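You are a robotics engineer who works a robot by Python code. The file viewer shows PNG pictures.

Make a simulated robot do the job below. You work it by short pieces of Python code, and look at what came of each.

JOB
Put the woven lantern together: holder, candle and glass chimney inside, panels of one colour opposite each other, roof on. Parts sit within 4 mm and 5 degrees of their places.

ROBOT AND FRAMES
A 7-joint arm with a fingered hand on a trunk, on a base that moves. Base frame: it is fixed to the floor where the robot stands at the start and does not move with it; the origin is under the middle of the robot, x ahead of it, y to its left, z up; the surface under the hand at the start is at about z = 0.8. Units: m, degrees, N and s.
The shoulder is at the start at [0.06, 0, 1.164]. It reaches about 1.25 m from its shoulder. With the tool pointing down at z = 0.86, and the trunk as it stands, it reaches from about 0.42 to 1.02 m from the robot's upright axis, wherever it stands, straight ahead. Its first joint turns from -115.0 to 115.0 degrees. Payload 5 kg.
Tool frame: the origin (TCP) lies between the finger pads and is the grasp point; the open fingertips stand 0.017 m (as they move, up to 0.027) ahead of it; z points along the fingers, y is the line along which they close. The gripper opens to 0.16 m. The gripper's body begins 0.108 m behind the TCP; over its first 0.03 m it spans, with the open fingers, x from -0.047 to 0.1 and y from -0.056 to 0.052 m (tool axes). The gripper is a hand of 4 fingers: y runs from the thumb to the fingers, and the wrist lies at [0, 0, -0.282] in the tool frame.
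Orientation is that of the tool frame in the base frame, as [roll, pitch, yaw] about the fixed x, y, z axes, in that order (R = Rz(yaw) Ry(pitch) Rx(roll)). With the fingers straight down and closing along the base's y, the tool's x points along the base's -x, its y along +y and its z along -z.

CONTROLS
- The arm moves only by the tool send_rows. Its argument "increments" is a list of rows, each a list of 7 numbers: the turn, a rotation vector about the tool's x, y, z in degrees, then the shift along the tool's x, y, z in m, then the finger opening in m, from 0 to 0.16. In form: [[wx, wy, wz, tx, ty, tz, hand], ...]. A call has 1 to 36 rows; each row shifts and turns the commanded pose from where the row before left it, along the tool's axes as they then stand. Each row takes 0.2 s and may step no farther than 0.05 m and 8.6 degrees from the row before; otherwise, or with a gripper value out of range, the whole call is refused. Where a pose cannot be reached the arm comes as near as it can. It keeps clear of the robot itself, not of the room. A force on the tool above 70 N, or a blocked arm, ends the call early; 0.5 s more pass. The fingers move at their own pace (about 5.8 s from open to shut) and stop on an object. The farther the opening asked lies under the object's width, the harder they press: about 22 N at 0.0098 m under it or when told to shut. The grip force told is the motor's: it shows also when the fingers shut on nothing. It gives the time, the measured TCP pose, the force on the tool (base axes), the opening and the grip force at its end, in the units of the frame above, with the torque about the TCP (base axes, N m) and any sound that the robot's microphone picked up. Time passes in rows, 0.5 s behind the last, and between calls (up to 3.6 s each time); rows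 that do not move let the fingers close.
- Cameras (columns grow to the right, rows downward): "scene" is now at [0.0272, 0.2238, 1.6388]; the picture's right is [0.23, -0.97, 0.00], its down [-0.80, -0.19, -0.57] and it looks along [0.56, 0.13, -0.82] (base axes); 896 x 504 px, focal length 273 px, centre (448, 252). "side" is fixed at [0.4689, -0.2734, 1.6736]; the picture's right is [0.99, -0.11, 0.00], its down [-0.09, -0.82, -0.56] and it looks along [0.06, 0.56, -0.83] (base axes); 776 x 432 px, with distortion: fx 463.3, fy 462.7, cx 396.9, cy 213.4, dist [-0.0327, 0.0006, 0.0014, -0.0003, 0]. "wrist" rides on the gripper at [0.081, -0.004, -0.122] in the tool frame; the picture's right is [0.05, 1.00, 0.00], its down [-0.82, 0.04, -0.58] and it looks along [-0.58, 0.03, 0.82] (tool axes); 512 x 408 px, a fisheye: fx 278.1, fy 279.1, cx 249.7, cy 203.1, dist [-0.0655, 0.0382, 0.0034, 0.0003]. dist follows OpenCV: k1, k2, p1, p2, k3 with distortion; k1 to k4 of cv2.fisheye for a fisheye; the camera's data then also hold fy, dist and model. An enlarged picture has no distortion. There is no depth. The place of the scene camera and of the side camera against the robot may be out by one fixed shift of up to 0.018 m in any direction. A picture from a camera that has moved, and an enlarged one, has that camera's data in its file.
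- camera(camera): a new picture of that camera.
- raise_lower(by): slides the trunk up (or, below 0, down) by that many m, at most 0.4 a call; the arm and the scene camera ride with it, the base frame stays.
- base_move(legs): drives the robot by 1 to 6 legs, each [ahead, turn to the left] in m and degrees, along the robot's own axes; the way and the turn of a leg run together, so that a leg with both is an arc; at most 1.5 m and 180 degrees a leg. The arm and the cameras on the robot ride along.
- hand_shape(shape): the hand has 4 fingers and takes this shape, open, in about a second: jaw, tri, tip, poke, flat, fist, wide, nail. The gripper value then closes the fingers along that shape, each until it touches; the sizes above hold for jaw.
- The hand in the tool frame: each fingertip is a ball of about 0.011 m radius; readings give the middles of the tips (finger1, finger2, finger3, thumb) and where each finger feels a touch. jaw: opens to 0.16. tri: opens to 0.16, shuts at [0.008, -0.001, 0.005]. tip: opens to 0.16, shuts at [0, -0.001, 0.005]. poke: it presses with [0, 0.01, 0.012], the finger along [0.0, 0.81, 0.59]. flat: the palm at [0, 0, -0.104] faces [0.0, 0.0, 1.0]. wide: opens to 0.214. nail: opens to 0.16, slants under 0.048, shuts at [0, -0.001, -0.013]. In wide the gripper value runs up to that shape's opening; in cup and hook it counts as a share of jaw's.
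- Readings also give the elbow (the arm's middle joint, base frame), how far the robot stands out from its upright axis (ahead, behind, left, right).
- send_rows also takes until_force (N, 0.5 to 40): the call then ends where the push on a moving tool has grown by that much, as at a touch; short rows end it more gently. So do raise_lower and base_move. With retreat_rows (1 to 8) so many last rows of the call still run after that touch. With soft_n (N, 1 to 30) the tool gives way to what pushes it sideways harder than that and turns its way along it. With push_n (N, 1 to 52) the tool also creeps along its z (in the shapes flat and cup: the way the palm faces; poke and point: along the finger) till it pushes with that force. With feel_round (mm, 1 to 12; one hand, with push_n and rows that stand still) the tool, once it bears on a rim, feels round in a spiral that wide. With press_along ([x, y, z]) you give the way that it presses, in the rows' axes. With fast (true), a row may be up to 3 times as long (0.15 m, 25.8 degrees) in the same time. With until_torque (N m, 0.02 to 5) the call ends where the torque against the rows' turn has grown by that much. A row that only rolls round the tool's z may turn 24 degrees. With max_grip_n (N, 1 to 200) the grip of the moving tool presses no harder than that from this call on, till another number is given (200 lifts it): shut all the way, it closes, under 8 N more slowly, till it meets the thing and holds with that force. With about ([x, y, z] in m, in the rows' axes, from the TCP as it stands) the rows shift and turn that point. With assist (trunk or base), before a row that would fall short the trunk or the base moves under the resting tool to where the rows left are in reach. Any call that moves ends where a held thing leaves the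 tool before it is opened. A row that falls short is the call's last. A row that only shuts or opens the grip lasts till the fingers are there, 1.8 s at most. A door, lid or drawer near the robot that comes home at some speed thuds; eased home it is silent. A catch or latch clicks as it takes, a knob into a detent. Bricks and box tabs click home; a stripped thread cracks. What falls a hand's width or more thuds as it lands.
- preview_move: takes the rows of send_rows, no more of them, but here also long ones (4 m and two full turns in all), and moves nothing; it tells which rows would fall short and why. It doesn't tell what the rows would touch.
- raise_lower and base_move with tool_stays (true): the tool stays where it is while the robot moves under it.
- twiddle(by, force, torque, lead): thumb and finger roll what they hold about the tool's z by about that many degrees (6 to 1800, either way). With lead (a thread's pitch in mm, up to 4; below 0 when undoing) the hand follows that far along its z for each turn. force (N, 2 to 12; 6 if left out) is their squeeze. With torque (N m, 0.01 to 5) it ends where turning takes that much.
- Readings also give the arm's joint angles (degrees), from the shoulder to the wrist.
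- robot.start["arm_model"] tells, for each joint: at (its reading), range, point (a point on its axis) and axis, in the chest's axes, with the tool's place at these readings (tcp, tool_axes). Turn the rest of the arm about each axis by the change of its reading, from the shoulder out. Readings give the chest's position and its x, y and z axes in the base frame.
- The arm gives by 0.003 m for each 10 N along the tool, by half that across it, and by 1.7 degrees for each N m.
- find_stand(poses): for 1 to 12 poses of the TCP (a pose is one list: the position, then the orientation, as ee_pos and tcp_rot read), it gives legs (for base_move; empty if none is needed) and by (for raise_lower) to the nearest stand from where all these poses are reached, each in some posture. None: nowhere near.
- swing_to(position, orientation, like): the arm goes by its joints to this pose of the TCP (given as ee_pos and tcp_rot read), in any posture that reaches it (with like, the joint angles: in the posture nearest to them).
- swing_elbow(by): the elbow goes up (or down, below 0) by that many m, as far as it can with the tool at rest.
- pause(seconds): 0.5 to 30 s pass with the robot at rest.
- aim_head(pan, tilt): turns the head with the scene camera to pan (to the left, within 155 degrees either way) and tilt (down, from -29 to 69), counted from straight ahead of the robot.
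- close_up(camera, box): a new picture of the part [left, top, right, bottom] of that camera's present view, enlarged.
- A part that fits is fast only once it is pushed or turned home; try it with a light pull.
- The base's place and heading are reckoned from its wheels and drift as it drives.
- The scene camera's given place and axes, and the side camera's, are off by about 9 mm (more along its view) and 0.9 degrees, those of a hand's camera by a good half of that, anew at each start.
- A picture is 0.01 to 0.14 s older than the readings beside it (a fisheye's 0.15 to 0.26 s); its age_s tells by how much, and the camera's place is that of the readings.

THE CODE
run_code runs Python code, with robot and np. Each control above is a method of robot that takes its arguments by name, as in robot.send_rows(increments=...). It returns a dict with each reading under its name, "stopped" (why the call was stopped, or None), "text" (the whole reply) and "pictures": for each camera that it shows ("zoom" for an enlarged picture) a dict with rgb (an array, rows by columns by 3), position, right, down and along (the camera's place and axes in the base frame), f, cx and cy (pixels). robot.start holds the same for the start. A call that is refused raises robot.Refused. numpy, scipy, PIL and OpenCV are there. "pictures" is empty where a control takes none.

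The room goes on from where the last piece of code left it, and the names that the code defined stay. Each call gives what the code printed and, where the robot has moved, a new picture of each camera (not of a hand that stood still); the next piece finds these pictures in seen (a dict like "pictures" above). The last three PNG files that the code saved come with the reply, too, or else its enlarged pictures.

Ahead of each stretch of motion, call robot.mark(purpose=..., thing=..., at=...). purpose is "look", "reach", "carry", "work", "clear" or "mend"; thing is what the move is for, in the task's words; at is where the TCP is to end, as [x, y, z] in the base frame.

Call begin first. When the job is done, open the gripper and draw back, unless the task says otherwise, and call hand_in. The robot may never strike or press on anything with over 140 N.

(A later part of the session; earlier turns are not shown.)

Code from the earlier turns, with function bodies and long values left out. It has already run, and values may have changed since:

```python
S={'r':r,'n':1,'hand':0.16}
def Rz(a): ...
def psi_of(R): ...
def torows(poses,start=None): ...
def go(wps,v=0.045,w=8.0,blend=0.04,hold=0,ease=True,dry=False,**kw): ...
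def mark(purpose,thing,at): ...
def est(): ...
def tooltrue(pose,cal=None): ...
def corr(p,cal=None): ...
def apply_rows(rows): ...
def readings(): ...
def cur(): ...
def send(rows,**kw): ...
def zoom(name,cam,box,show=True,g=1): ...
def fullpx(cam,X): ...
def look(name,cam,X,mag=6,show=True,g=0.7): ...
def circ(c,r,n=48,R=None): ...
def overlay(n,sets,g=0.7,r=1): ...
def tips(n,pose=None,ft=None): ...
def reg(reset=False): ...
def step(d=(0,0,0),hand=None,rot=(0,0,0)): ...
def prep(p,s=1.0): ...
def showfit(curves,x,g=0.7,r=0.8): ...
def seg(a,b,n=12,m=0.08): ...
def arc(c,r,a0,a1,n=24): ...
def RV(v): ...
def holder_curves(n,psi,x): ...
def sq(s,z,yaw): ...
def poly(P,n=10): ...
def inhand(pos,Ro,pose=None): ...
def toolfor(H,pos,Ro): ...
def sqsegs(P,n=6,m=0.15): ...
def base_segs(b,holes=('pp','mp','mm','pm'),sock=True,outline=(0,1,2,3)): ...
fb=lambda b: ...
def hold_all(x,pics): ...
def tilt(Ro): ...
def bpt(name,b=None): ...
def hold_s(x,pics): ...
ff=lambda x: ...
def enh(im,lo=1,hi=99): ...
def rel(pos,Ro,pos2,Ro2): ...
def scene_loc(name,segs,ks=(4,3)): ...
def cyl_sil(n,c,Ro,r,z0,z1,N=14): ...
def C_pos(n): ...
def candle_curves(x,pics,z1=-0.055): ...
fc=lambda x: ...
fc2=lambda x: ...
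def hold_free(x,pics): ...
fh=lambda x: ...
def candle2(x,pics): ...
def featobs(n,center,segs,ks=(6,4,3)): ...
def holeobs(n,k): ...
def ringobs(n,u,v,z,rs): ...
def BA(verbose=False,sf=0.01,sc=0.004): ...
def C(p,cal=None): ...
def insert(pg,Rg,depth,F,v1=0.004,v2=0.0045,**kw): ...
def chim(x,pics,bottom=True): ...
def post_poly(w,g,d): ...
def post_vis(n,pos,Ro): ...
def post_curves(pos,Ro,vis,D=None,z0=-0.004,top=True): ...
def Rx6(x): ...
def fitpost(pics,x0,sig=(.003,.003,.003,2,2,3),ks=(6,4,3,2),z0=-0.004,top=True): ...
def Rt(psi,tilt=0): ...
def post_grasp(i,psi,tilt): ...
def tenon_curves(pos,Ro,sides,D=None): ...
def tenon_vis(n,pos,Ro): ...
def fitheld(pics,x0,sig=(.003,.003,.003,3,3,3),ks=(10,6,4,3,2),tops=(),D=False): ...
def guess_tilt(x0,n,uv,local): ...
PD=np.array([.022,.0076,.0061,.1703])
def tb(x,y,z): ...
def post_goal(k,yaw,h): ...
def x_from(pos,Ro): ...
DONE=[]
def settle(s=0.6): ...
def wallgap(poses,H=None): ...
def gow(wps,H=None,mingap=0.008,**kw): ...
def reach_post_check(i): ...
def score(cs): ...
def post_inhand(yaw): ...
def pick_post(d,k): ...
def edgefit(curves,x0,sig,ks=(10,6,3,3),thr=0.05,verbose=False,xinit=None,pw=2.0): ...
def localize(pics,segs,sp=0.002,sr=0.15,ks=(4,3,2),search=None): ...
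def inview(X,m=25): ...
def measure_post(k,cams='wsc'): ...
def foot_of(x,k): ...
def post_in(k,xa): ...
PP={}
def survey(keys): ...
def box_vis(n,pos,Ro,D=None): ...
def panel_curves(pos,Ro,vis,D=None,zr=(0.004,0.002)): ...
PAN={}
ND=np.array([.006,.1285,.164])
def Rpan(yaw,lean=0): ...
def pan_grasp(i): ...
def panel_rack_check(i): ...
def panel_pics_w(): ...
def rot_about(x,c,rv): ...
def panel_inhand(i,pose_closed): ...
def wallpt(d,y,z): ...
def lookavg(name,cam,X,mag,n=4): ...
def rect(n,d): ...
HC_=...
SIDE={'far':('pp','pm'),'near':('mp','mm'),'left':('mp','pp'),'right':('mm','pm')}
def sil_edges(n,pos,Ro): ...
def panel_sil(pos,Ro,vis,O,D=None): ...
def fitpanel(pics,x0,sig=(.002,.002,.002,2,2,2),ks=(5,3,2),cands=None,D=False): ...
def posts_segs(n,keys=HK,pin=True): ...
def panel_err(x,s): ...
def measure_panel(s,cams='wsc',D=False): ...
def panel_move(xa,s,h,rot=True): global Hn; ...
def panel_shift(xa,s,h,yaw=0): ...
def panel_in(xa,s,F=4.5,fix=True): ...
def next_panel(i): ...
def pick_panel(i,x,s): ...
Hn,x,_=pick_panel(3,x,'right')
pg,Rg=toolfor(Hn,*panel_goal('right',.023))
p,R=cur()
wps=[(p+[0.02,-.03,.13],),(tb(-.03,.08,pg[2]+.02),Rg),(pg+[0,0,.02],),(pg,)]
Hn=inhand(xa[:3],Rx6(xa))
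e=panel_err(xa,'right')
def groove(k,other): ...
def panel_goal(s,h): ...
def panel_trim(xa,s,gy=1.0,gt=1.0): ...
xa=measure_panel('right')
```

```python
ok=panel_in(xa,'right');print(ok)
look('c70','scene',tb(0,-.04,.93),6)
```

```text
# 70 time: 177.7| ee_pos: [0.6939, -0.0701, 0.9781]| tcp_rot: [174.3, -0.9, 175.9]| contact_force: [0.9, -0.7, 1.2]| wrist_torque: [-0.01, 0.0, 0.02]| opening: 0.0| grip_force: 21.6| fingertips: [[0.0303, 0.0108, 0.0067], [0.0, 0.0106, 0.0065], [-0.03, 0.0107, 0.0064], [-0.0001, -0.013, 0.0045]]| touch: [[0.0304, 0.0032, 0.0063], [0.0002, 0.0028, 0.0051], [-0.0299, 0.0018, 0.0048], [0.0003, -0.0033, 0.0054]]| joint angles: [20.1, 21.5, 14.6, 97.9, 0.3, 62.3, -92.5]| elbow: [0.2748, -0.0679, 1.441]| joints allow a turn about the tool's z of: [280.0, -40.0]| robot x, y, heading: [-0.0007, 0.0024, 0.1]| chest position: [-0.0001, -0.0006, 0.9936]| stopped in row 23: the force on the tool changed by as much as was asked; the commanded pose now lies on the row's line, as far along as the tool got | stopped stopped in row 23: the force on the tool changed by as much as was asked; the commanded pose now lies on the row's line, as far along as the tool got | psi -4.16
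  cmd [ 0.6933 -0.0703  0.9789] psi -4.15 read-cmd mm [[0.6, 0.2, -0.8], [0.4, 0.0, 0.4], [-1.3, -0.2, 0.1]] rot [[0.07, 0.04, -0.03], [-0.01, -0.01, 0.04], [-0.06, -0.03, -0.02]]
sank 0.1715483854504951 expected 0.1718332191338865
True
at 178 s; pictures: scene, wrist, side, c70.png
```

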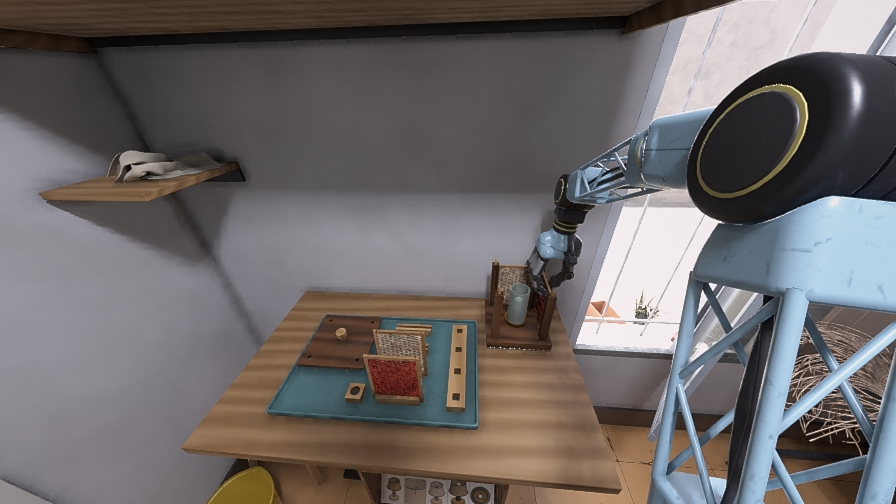

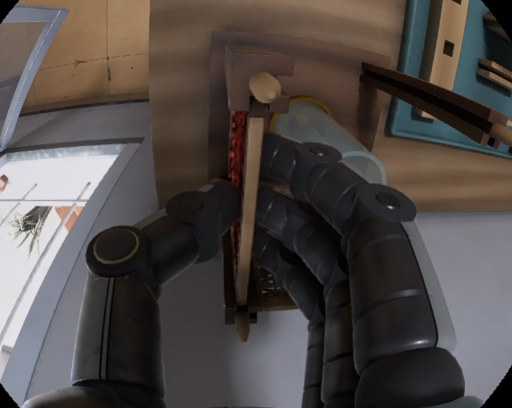

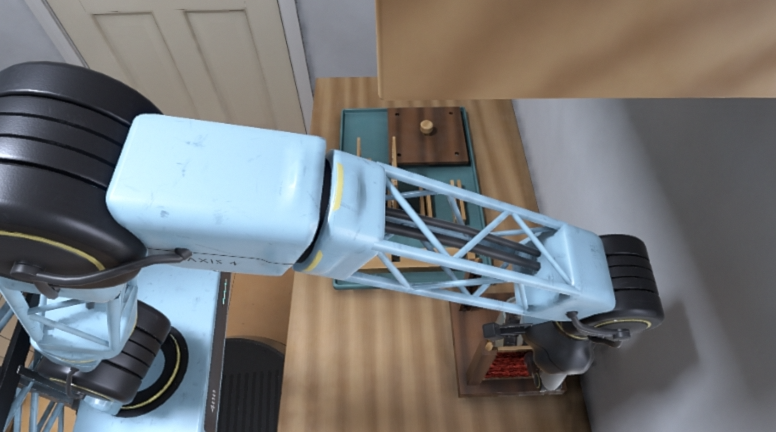

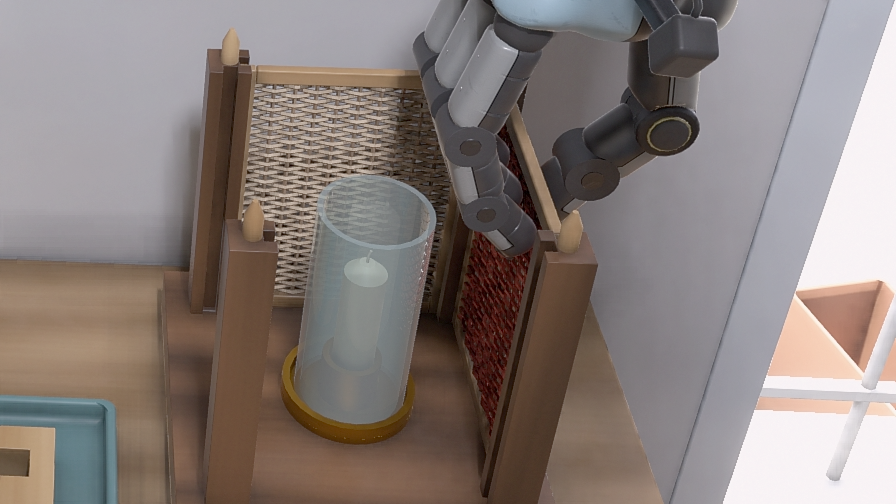

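```python
d,x=next_panel(2)
old={k:v.copy() for k,v in PP.items()}
survey(DONE)
```

```text
# 71 time: 179.1| ee_pos: [0.6939, -0.07, 0.9776]| tcp_rot: [174.3, -0.8, 175.9]| contact_force: [0.0, 0.2, -0.3]| mean force: [-0.03, 0.24, 0.77]| wrist_torque: [0.01, -0.01, 0.01]| opening: 0.0147| grip_force: 0.1| fingertips: [[0.0291, 0.0189, 0.0068], [0.0001, 0.0186, 0.0057], [-0.0306, 0.0183, 0.0065], [-0.0001, -0.0206, 0.0042]]| joint angles: [20.2, 21.5, 14.6, 98.0, 0.3, 62.2, -92.5]| elbow: [0.2748, -0.0679, 1.441]| joints allow a turn about the tool's z of: [280.0, -40.0]| robot x, y, heading: [-0.0007, 0.0024, 0.1]| chest position: [-0.0, -0.0006, 0.9937] | stopped None | psi -4.15
  cmd [ 0.6933 -0.0703  0.9789] psi -4.15 read-cmd mm [[0.6, 0.3, -1.3], [0.1, -1.0, -0.3], [-1.3, -0.2, -0.3]] rot [[0.07, -0.05, -0.03], [-0.01, -0.01, -0.06], [-0.04, -0.05, -0.02]]
wall gap 0.06750952935671073
# 72 time: 183.3| ee_pos: [0.5308, 0.3387, 1.0054]| tcp_rot: [177.0, -0.2, 85.3]| contact_force: [0.1, 0.2, -0.6]| wrist_torque: [-0.04, 0.01, 0.03]| opening: 0.0223| grip_force: 0.1| fingertips: [[0.0298, 0.0222, 0.0075], [-0.0001, 0.0229, 0.0061], [-0.031, 0.0224, 0.0067], [-0.0004, -0.0254, 0.0055]]| joint angles: [-18.4, 12.6, 20.9, 107.4, -7.5, 58.7, 47.1]| elbow: [0.1952, 0.061, 1.4756]| joints allow a turn about the tool's z of: [80.0, -270.0]| robot x, y, heading: [-0.0007, 0.0024, 0.1]| chest position: [-0.0, -0.0004, 0.9937] | stopped None | psi -94.50
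  cmd [0.5291 0.3374 1.0031] psi -94.50 read-cmd mm [[1.7, 1.3, 2.3], [2.2, -0.1, 1.3], [0.9, 1.3, 0.2]] rot [[0.17, -0.34, -0.2], [0.16, -0.35, -0.07], [0.01, -0.29, -0.07]]
[ 0.5289  0.3379  0.9728  0.0611  1.7397 -4.5152] in tool [-0.0005 -0.0052  0.0514] (286, 220, 146, 0.55)
  loc scene72 [ 1.1247 -0.1432  0.7875] [-0.0176  0.0984  0.0016] (96, 90, 51, 0.55)
pm [-0.5551  0.446   0.6092] [-0.1387 -0.1406  0.211 ] (442, 441, 288, 0.51)
pp [-0.5218  0.5977  0.444 ] [-0.0806 -0.1771 -0.2639] (442, 437, 324, 0.27)
mm [-0.3568  0.6232  0.7563] [-0.1802 -0.0265 -1.0675] (350, 350, 313, 0.27)
mp [-0.2888  0.1497  0.3717] [-0.0618 -0.0506 -0.2178] (350, 350, 312, 0.26)
at 183 s; pictures: scene, wrist, side, a.png, b.png
```

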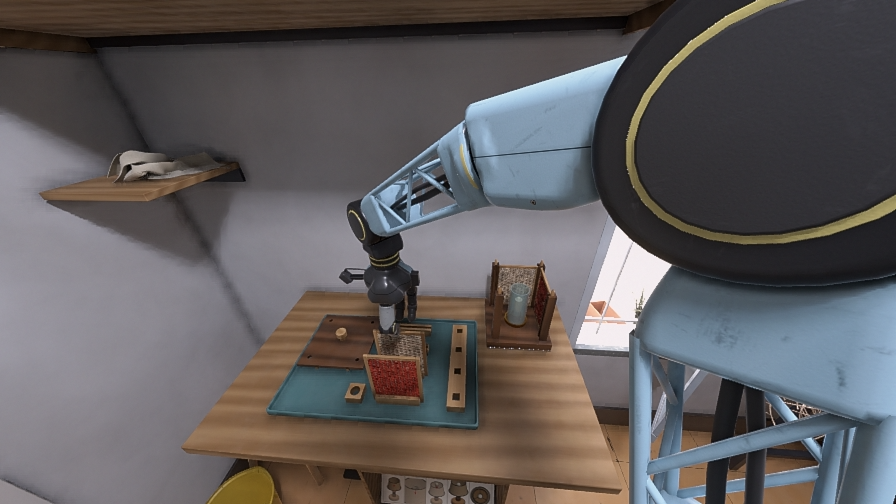

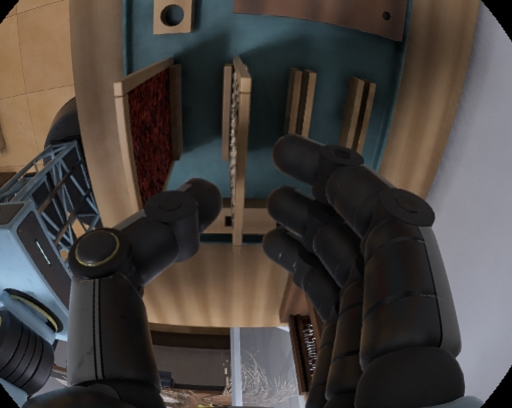

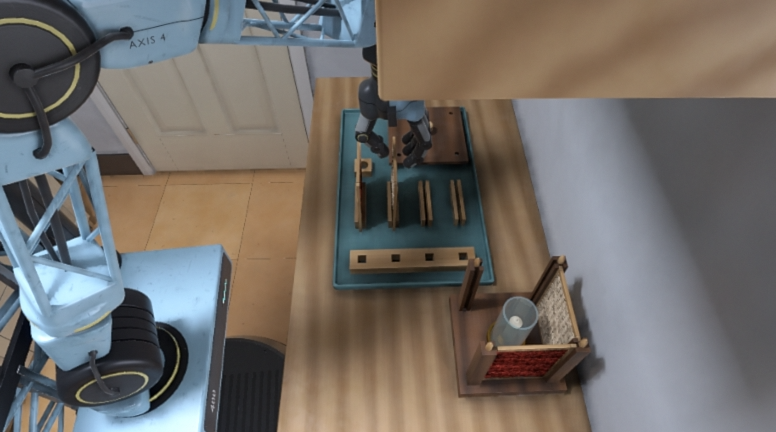

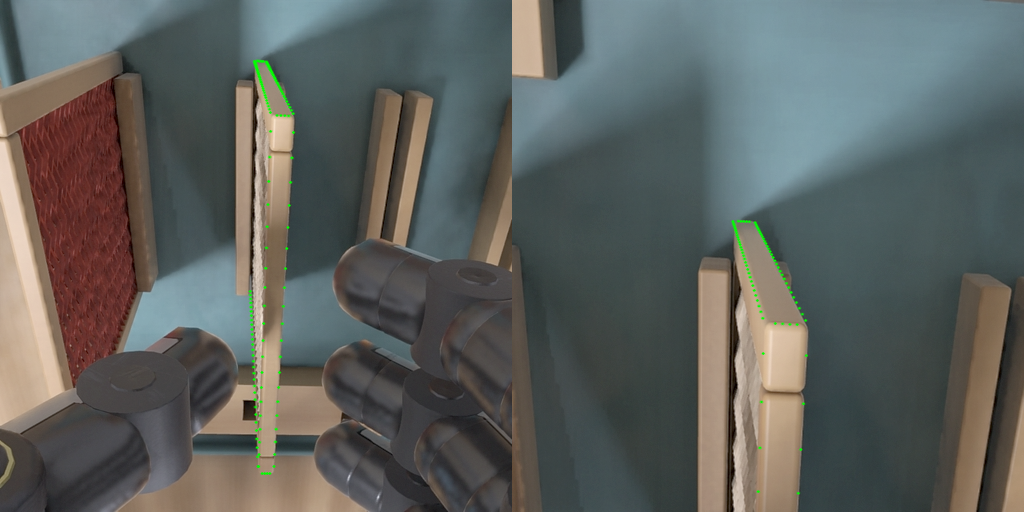

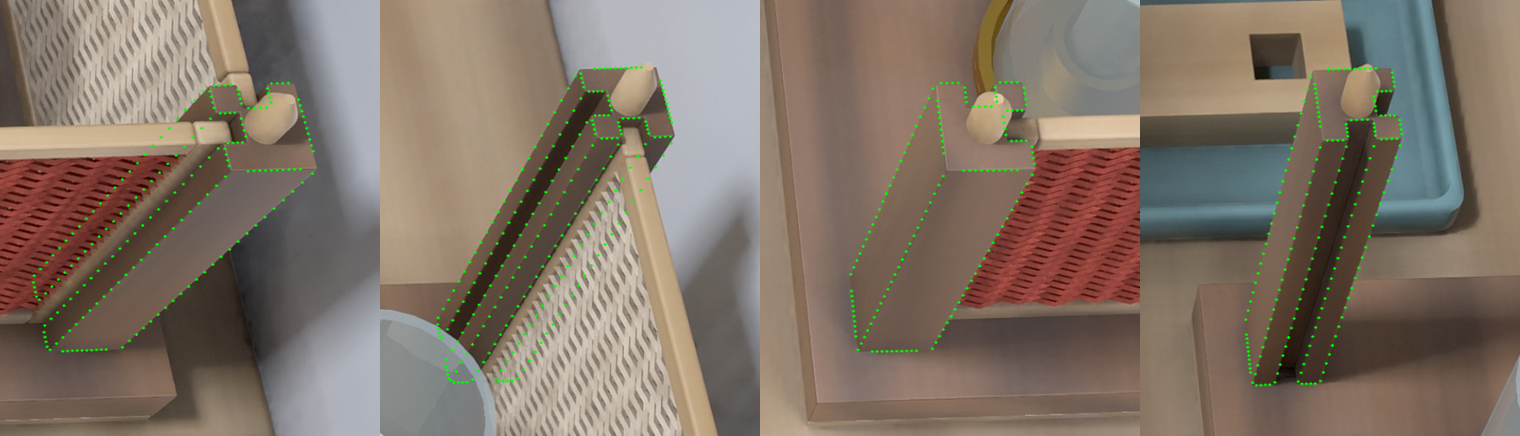

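```python
def cmd_for(pg,Rg):
    t,R=tooltrue(S['wp']);return pg+cur()[0]-t,Rg
Hn,x,_=pick_panel(2,x,'near')
assert abs(x[3])<2 and abs(x[4]-1.7)<2.5
pg,Rg=cmd_for(*toolfor(Hn,*panel_goal('near',.024)));p,R=cur()
wps=[(p+[0.02,-.02,.09],Rg),(tb(-.10,.17,pg[2]+.018),),(pg+[0,0,.018],),(pg,)]
gow(wps,H=HC_,blend=0.04,v=0.035,w=7.5,hold=2)
xa=measure_panel('near')
```

```text
# 73 time: 184.7| ee_pos: [0.5287, 0.3361, 0.9544]| tcp_rot: [177.0, -0.2, 85.3]| contact_force: [0.0, 0.1, -0.7]| wrist_torque: [0.04, 0.01, -0.02]| opening: 0.0204| grip_force: 0.0| fingertips: [[0.0302, 0.0209, 0.0054], [0.0004, 0.0199, 0.0057], [-0.0307, 0.0192, 0.0055], [0.0, -0.0216, 0.0038]]| joint angles: [-19.1, 14.9, 20.4, 111.1, -8.9, 53.0, 48.6]| elbow: [0.2157, 0.0699, 1.4651]| joints allow a turn about the tool's z of: [60.0, -270.0]| robot x, y, heading: [-0.0007, 0.0024, 0.1]| chest position: [-0.0, -0.0004, 0.9937] | stopped None | psi -94.50
  cmd [0.5268 0.3371 0.9563] psi -94.50 read-cmd mm [[1.9, -1.0, -1.9], [1.0, -1.2, -0.5], [0.4, 0.6, -0.5]] rot [[0.17, -0.34, -0.2], [0.09, -0.29, -0.09], [0.05, -0.19, -0.1]]
# 74 time: 186.4| ee_pos: [0.5289, 0.3365, 0.9547]| tcp_rot: [177.0, -0.3, 85.3]| contact_force: [0.2, -0.3, 0.0]| mean force: [-0.04, 0.15, 0.06]| wrist_torque: [0.0, 0.0, 0.0]| opening: 0.0025| grip_force: 22.0| fingertips: [[0.0306, 0.0103, 0.0061], [0.0002, 0.0103, 0.0065], [-0.0295, 0.0123, 0.006], [-0.0002, -0.0125, 0.0044]]| touch: [[0.0299, 0.0027, 0.0044], [0.0003, 0.0027, 0.0052], [-0.0298, 0.0037, 0.0051], [-0.0004, -0.003, 0.0054]]| joint angles: [-19.1, 14.9, 20.4, 111.0, -8.9, 53.0, 48.6]| elbow: [0.2157, 0.0699, 1.4651]| joints allow a turn about the tool's z of: [60.0, -270.0]| robot x, y, heading: [-0.0007, 0.0024, 0.1]| chest position: [-0.0, -0.0004, 0.9937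] | stopped None | psi -94.50
  cmd [0.5268 0.3371 0.9563] psi -94.50 read-cmd mm [[2.1, -0.6, -1.6], [1.7, -0.7, 0.2], [0.6, 0.9, -0.2]] rot [[0.27, -0.35, -0.2], [0.15, -0.37, -0.1], [0.08, -0.22, -0.09]]
# 75 time: 187.9| ee_pos: [0.5297, 0.3378, 1.0082]| tcp_rot: [177.0, -0.3, 85.3]| contact_force: [-0.2, -0.1, -0.3]| wrist_torque: [0.01, 0.03, 0.02]| opening: 0.0024| grip_force: 22.2| fingertips: [[0.0306, 0.0103, 0.0061], [0.0002, 0.0103, 0.0065], [-0.0295, 0.0123, 0.006], [-0.0002, -0.0125, 0.0044]]| touch: [[0.0298, 0.0027, 0.0047], [0.0004, 0.0029, 0.0048], [-0.0304, 0.0039, 0.0039], [0.0005, -0.0033, 0.005]]| joint angles: [-18.6, 12.3, 20.7, 107.5, -7.3, 58.9, 46.9]| elbow: [0.1933, 0.0615, 1.4715]| joints allow a turn about the tool's z of: [80.0, -270.0]| robot x, y, heading: [-0.0007, 0.0024, 0.1]| chest position: [-0.0, -0.0004, 0.9937] | stopped None | psi -94.50
  cmd [0.5284 0.3371 1.0063] psi -94.50 read-cmd mm [[1.3, 0.7, 1.9], [0.8, -0.3, 0.0], [-0.1, 1.0, -0.1]] rot [[0.27, -0.35, -0.2], [0.14, -0.31, 0.04], [0.13, -0.21, -0.02]]
inhand [ 0.5302  0.3378  1.0241  0.352   2.3593 -3.9532] [0.0005 0.0001 0.0027] (240, 171, 153, 0.29)
wall gap 0.15142765935371882
# 76 time: 191.4| ee_pos: [0.6303, 0.0034, 1.1711]| tcp_rot: [174.6, 0.0, 85.1]| contact_force: [0.2, -0.4, -1.1]| mean force: [0.04, 0.03, -1.2]| wrist_torque: [-0.02, 0.01, 0.01]| opening: 0.0022| grip_force: 22.2| fingertips: [[0.0306, 0.0103, 0.0061], [0.0002, 0.0103, 0.0065], [-0.0295, 0.0123, 0.006], [-0.0002, -0.0125, 0.0044]]| touch: [[0.0299, 0.0019, 0.0045], [-0.0002, 0.0037, 0.0047], [-0.0303, 0.0043, 0.0046], [-0.0003, -0.0026, 0.0053]]| joint angles: [3.7, 4.5, 4.6, 95.4, -0.9, 74.6, 5.9]| elbow: [0.1421, -0.0046, 1.486]| joints allow a turn about the tool's z of: [160.0, -180.0]| robot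 x, y, heading: [-0.0007, 0.0024, 0.1]| chest position: [-0.0001, -0.0006, 0.9937] | stopped None | psi -95.02
  cmd [0.6298 0.0033 1.1708] psi -95.02 read-cmd mm [[0.5, 0.1, 0.3], [0.7, -0.7, 0.2], [-1.7, 0.7, 1.7]] rot [[-0.04, -0.07, 0.12], [0.0, -0.21, 0.18], [-0.07, -0.05, 0.21]]
  loc wrist76 [ 1.239  -0.1058  0.7956] [ 0.0363 -0.1368 -0.0003] (722, 577, 375, 0.72)
  loc scene76 [1.0504 0.0949 0.8023] [-0.0255  0.0982  0.0031] (754, 686, 467, 0.45)
w   [ 0.0987  0.0969 -4.2937] [[0.18, -0.28, 25.2], [0.47, -0.28, 24.99]] (240, 163, 141, 0.24)
sc  [-0.1192  0.1856 -4.226 ] [[0.46, -0.86, 24.12], [0.9, -0.86, 24.41]] (360, 176, 158, 0.25)
all [ 0.0984  0.113  -4.1495] [[0.29, -0.51, 24.65], [0.91, -0.5, 24.45]] (600, 341, 280, 0.44)
at 191 s; pictures: scene, wrist, side, c.png, a.png
```

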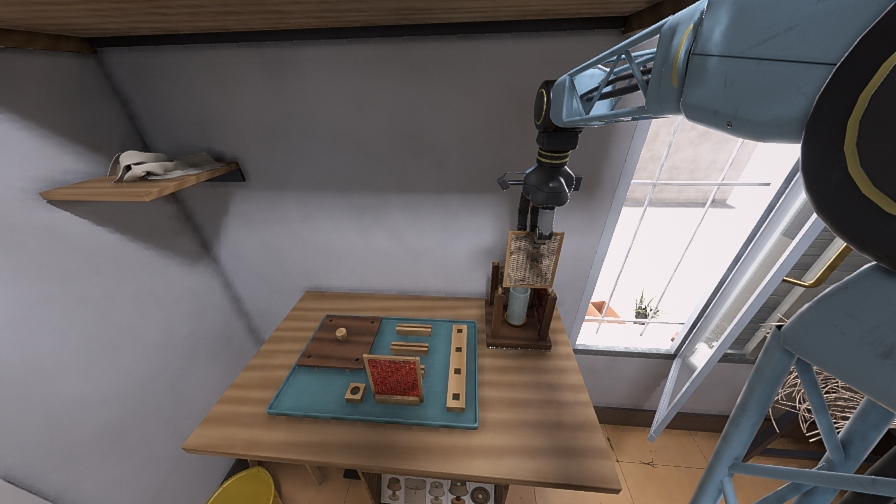

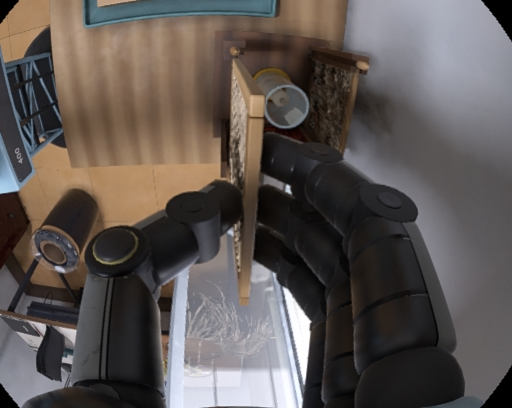

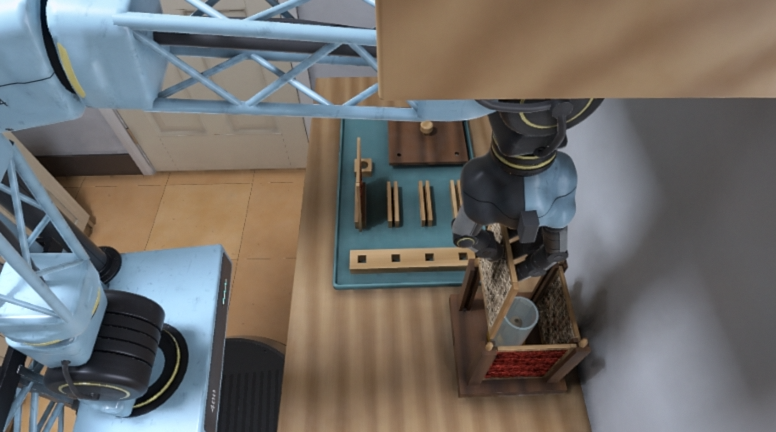

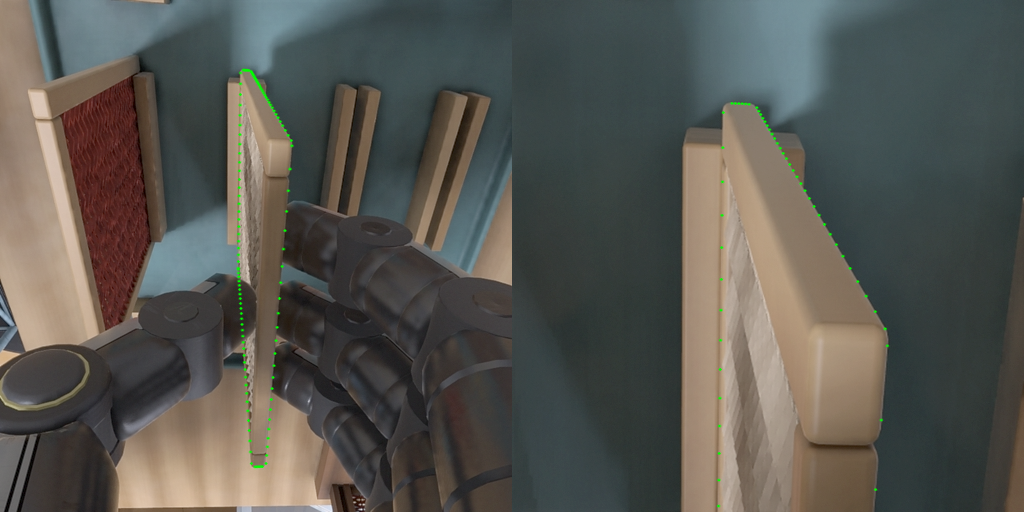

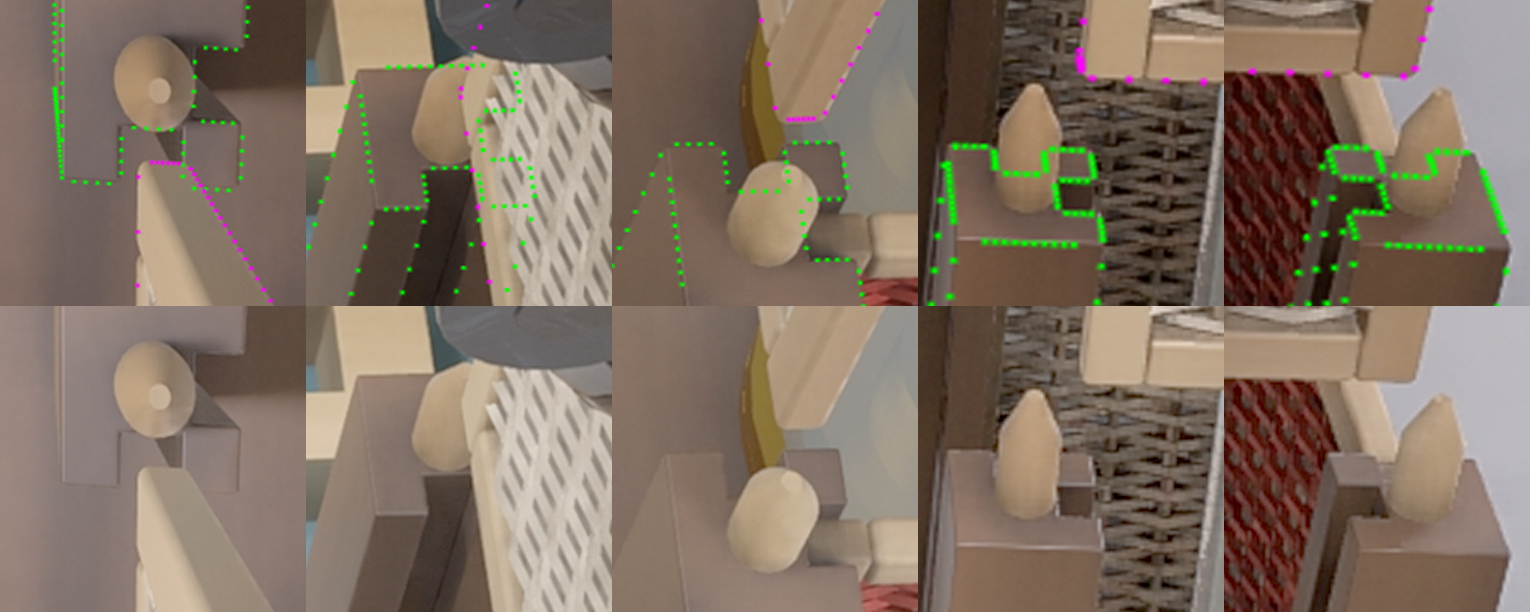

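```python
Hn=inhand(xa[:3],Rx6(xa))
panel_shift(xa,'near',0.0035,yaw=-0.15);xa=measure_panel('near')
e=panel_err(xa,'near')
if np.abs(e[:,0]).max()<0.00065 and abs(e[0,1])<0.0009: ok=panel_in(xa,'near');print(ok)
```

```text
# 77 time: 193.3| ee_pos: [0.628, 0.0034, 1.1509]| tcp_rot: [174.5, 0.1, 84.7]| contact_force: [-0.5, -0.8, -0.3]| mean force: [0.07, 0.12, -0.55]| wrist_torque: [0.02, -0.05, -0.01]| opening: 0.002| grip_force: 21.8| fingertips: [[0.0306, 0.0103, 0.0061], [0.0002, 0.0103, 0.0065], [-0.0298, 0.0104, 0.0068], [-0.0002, -0.0125, 0.0044]]| touch: [[0.0297, 0.0035, 0.0071], [-0.0005, 0.0033, 0.0046], [-0.0303, 0.0025, 0.0045], [0.0002, -0.0028, 0.0053]]| joint angles: [3.6, 4.6, 4.6, 97.9, -1.0, 72.0, 6.4]| elbow: [0.1446, -0.0024, 1.4859]| joints allow a turn about the tool's z of: [160.0, -180.0]| robot x, y, heading: [-0.0007, 0.0024, 0.1]| chest position: [-0.0, -0.0005, 0.9937] | stopped None | psi -95.17
  cmd [0.6292 0.0039 1.1497] psi -95.17 read-cmd mm [[-1.2, -0.5, 1.2], [0.1, -0.5, 0.3], [-1.0, 0.2, 1.6]] rot [[-0.15, -0.16, -0.13], [-0.03, -0.21, -0.01], [-0.15, -0.13, -0.06]]
  loc wrist77 [ 1.2423 -0.297   0.7544] [-0.0038 -0.1123 -0.1006] (714, 507, 335, 0.55)
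  loc scene77 [1.242  0.2    0.6101] [-0.0022  0.0919 -0.0297] (754, 683, 416, 0.54)
w   [-0.3482  0.05   -5.0126] [[0.01, -1.22, 3.66], [-1.31, -1.21, 4.44]] (240, 162, 139, 0.25)
sc  [-0.3493  0.2292 -4.9606] [[0.19, -1.64, 3.01], [-1.01, -1.63, 3.83]] (360, 187, 152, 0.26)
all [-0.2059  0.1838 -4.902 ] [[0.07, -1.38, 3.35], [-1.0, -1.37, 3.84]] (600, 349, 254, 0.48)
at 193 s; pictures: scene, wrist, side, a.png
```

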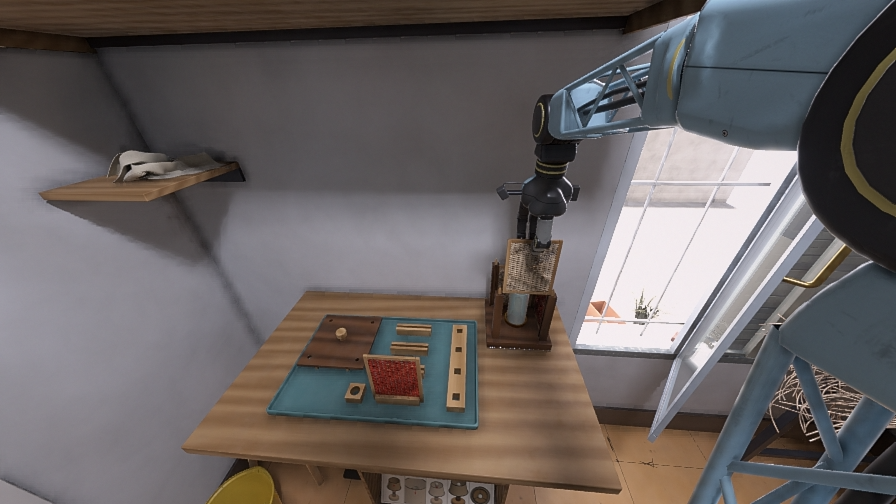

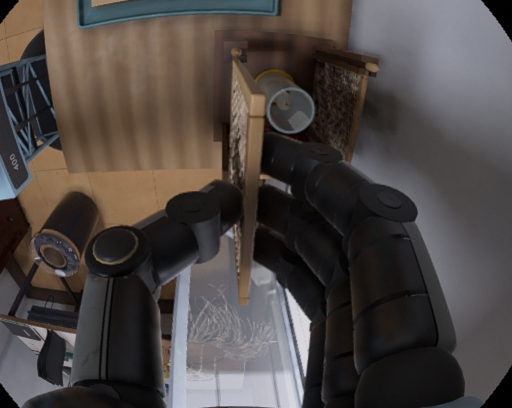

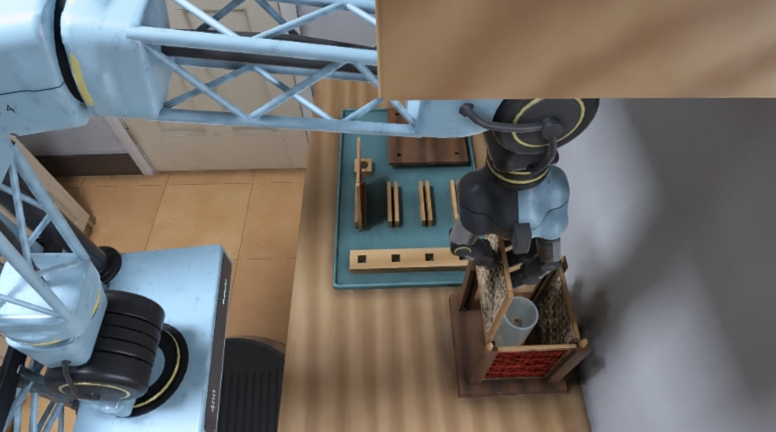

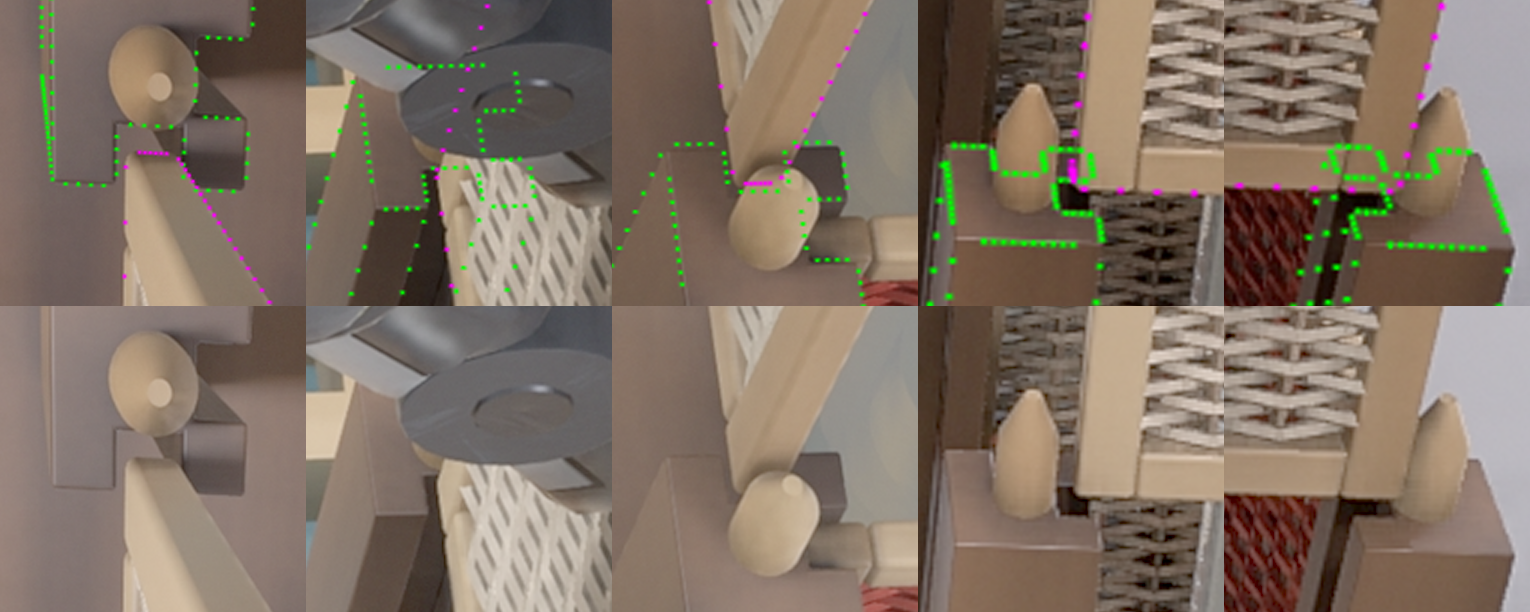

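```python
Hn=inhand(xa[:3],Rx6(xa))
panel_trim(xa,'near',0.42,0.9);xa=measure_panel('near')
e=panel_err(xa,'near')
if np.abs(e[:,0]).max()<0.00065 and abs(e[0,1])<0.0009: ok=panel_in(xa,'near',fix=False);print(ok)
```

```text
trim [-0.466  -1.3733  3.5962] 0.4761526476512369
# 78 time: 194.0| ee_pos: [0.6298, 0.0045, 1.1508]| tcp_rot: [174.5, 0.0, 85.2]| contact_force: [-1.0, 0.4, -0.2]| mean force: [0.18, -0.2, -0.28]| wrist_torque: [-0.01, 0.02, 0.03]| opening: 0.002| grip_force: 21.6| fingertips: [[0.0306, 0.0103, 0.0061], [0.0002, 0.0103, 0.0065], [-0.0298, 0.0104, 0.0068], [-0.0002, -0.0125, 0.0044]]| touch: [[0.03, 0.0022, 0.0062], [-0.0001, 0.0028, 0.0056], [-0.0297, 0.0027, 0.005], [0.0003, -0.0029, 0.0047]]| joint angles: [3.6, 4.7, 4.6, 97.8, -1.0, 72.0, 6.0]| elbow: [0.1446, 0.0003, 1.4889]| joints allow a turn about the tool's z of: [160.0, -180.0]| robot x, y, heading: [-0.0007, 0.0024, 0.1]| chest position: [-0.0001, -0.0005, 0.9937] | stopped None | psi -94.97
  cmd [0.6297 0.0051 1.1497] psi -94.97 read-cmd mm [[0.1, -0.6, 1.1], [0.4, -1.7, 0.1], [-0.6, -0.2, 1.1]] rot [[-0.05, -0.17, 0.17], [-0.06, -0.21, 0.19], [-0.11, -0.06, 0.22]]
  loc wrist78 [1.4716 0.2568 0.5781] [-0.0046 -0.1537 -0.0633] (714, 506, 354, 0.53)
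  loc scene78 [1.2169 0.2469 0.657 ] [-0.0286  0.0915 -0.0147] (754, 688, 429, 0.51)
w   [-0.316   0.0734 -4.5565] [[0.68, -0.13, 3.23], [0.39, -0.12, 3.95]] (240, 163, 138, 0.25)
sc  [-0.4151  0.2111 -4.4675] [[0.74, -0.52, 2.83], [0.64, -0.51, 3.8]] (360, 187, 150, 0.25)
all [-0.2375  0.1634 -4.4388] [[0.67, -0.2, 3.19], [0.64, -0.2, 3.74]] (600, 350, 260, 0.45)
at 194 s; pictures: scene, wrist, side, a.png
```

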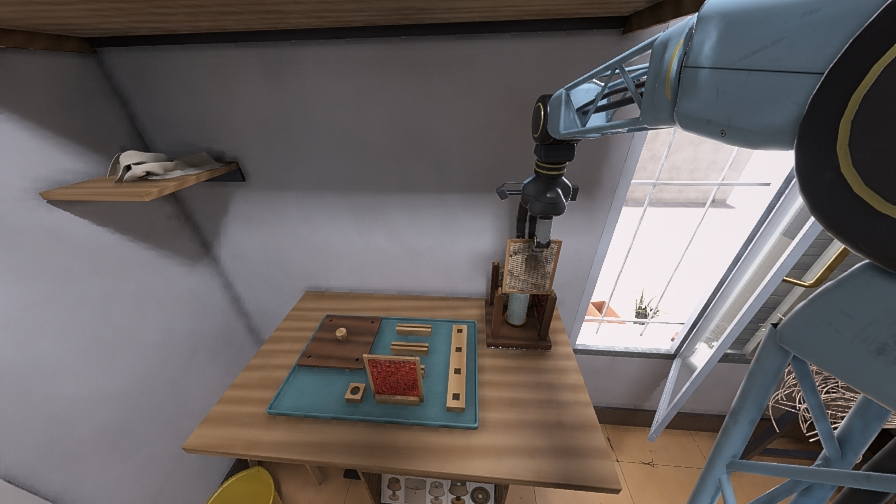

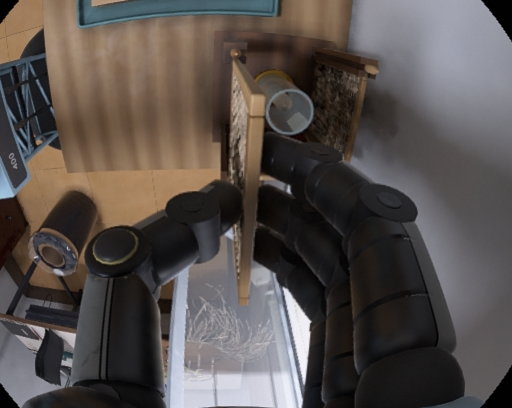

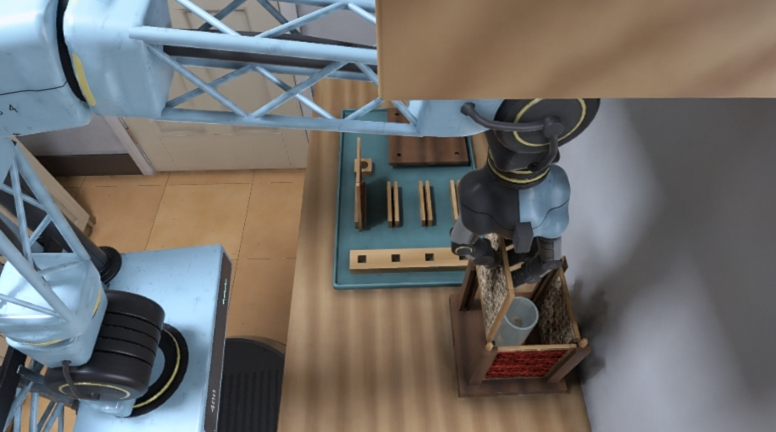

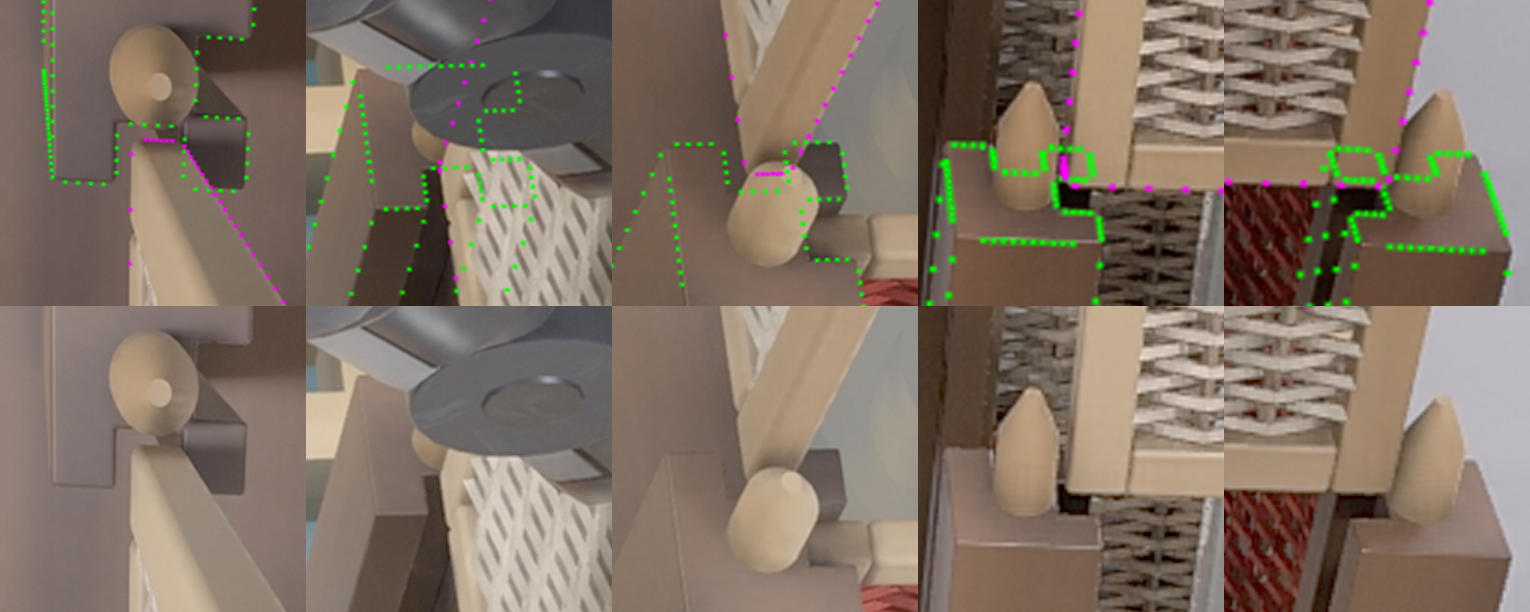

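```python
xb=xa.copy();xb[:3]-=panel_goal('near',0)[1]@[0.00035,-0.0002,0]
ok=panel_in(xb,'near');print(ok)
```

```text
# 79 time: 202.4| ee_pos: [0.6307, 0.0055, 0.9777]| tcp_rot: [174.5, -0.1, 85.2]| contact_force: [-0.3, -1.2, 1.5]| wrist_torque: [0.03, 0.01, 0.03]| opening: 0.0016| grip_force: 21.8| fingertips: [[0.0306, 0.0103, 0.0061], [-0.0007, 0.0108, 0.0054], [-0.0298, 0.0104, 0.0068], [-0.0002, -0.0125, 0.0044]]| touch: [[0.03, 0.0035, 0.0065], [-0.0006, 0.0029, 0.0046], [-0.03, 0.0027, 0.0048], [-0.0001, -0.0033, 0.0051]]| joint angles: [3.1, 10.8, 4.4, 112.8, -1.7, 51.0, 6.9]| elbow: [0.1923, -0.0032, 1.4781]| joints allow a turn about the tool's z of: [170.0, -180.0]| robot x, y, heading: [-0.0007, 0.0024, 0.1]| chest position: [-0.0001, -0.0005, 0.9936]| stopped in row 24: the force on the tool changed by as much as was asked; the commanded pose now lies on the row's line, as far along as the tool got | stopped stopped in row 24: the force on the tool changed by as much as was asked; the commanded pose now lies on the row's line, as far along as the tool got | psi -94.97
  cmd [0.6301 0.0054 0.9771] psi -94.81 read-cmd mm [[0.6, 0.1, 0.6], [0.1, -0.2, -0.4], [-0.7, 0.3, 0.1]] rot [[0.04, -0.07, 0.01], [0.02, -0.03, 0.1], [-0.07, 0.11, -0.14]]
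sank 0.17325127428573728 expected 0.173765105748795
True
at 202 s; pictures: scene, wrist, side
```

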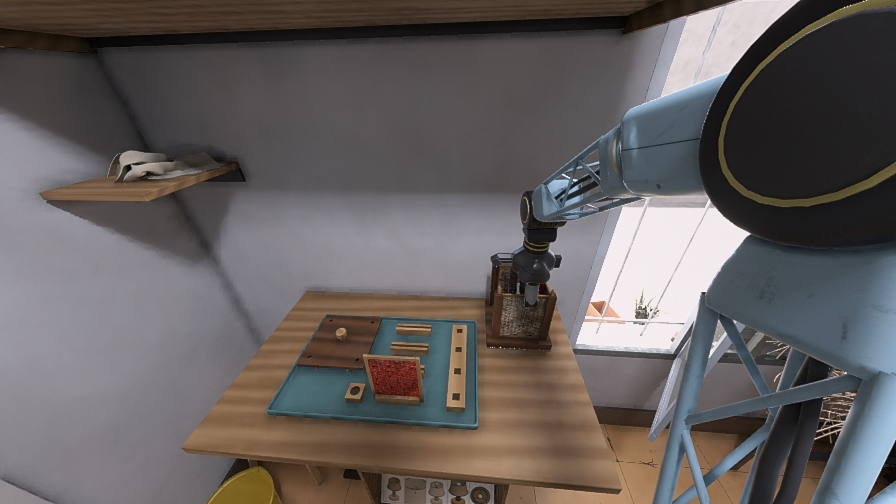

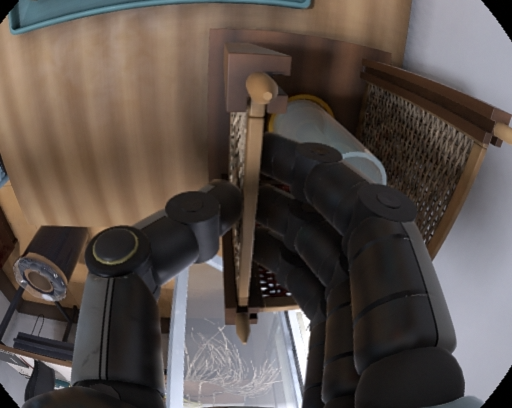

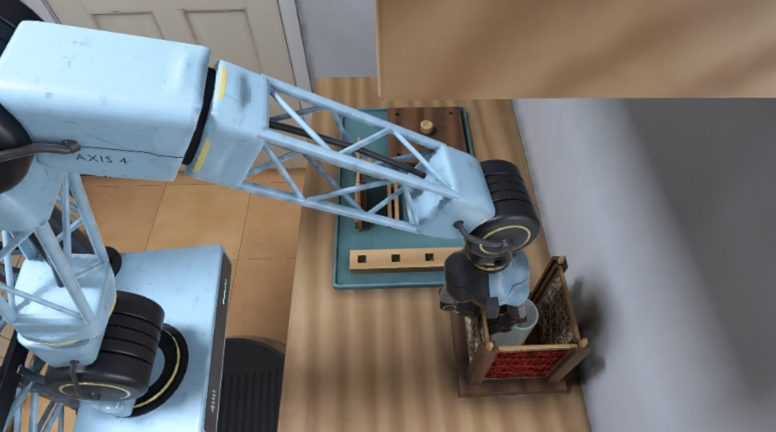

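```python
d,x=next_panel(1)
survey(DONE)
```

```text
# 80 time: 203.8| ee_pos: [0.6308, 0.0056, 0.9773]| tcp_rot: [174.5, 0.0, 85.2]| contact_force: [0.0, -0.1, 0.2]| mean force: [-0.05, 0.14, 0.51]| wrist_torque: [-0.01, 0.01, -0.01]| opening: 0.0156| grip_force: 0.1| fingertips: [[0.0301, 0.0186, 0.0066], [0.0006, 0.0177, 0.0062], [-0.0293, 0.018, 0.0064], [0.0004, -0.0204, 0.0041]]| joint angles: [3.1, 10.8, 4.4, 112.8, -1.8, 51.0, 7.0]| elbow: [0.1923, -0.0032, 1.4781]| joints allow a turn about the tool's z of: [170.0, -180.0]| robot x, y, heading: [-0.0007, 0.0024, 0.1]| chest position: [-0.0, -0.0005, 0.9937] | stopped None | psi -94.81
  cmd [0.6301 0.0054 0.9771] psi -94.81 read-cmd mm [[0.7, 0.2, 0.2], [0.2, -0.6, -0.3], [-0.6, 0.5, -0.1]] rot [[-0.06, -0.06, 0.01], [-0.05, -0.03, 0.05], [-0.15, 0.1, -0.13]]
wall gap 0.15154187112589024
# 81 time: 207.7| ee_pos: [0.4565, 0.344, 1.0042]| tcp_rot: [176.9, 0.0, 85.3]| contact_force: [0.7, 0.9, 0.1]| wrist_torque: [0.0, -0.03, 0.01]| opening: 0.0228| grip_force: 0.1| fingertips: [[0.03, 0.022, 0.0066], [-0.0003, 0.0219, 0.006], [-0.0303, 0.0222, 0.0066], [0.0, -0.025, 0.0041]]| joint angles: [-20.5, 6.7, 23.2, 114.7, -5.9, 57.2, 51.2]| elbow: [0.1453, 0.052, 1.4849]| joints allow a turn about the tool's z of: [100.0, -280.0]| robot x, y, heading: [-0.0007, 0.0024, 0.1]| chest position: [-0.0001, -0.0005, 0.9937] | stopped None | psi -94.50
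  cmd [0.456  0.3433 1.003 ] psi -94.50 read-cmd mm [[0.5, 0.7, 1.2], [1.0, -0.6, 1.6], [-0.1, -0.1, 2.2]] rot [[-0.03, -0.31, -0.2], [-0.02, -0.32, -0.08], [-0.01, -0.15, -0.24]]
[ 0.4553  0.3429  0.9724  0.1644  1.6187 -4.4338] in tool [-0.0004 -0.0047  0.0521] (286, 220, 133, 0.74)
  loc scene81 [1.2771 0.2352 0.6578] [-0.0274  0.0954 -0.0261] (96, 89, 57, 0.55)
pm [-0.6201  0.399   0.7503] [-0.1368 -0.1018  0.2485] (442, 440, 262, 0.69)
pp [-0.5784  0.5148  0.5564] [-0.0809 -0.1658 -0.3335] (442, 438, 329, 0.26)
mm [-0.1816  0.6563  0.7562] [-0.1995 -0.0038 -1.1312] (350, 350, 278, 0.29)
mp [0.2325 0.6391 0.3287] [-0.093  -0.0411  0.0329] (350, 348, 281, 0.25)
at 208 s; pictures: scene, wrist, side, a.png, b.png
```

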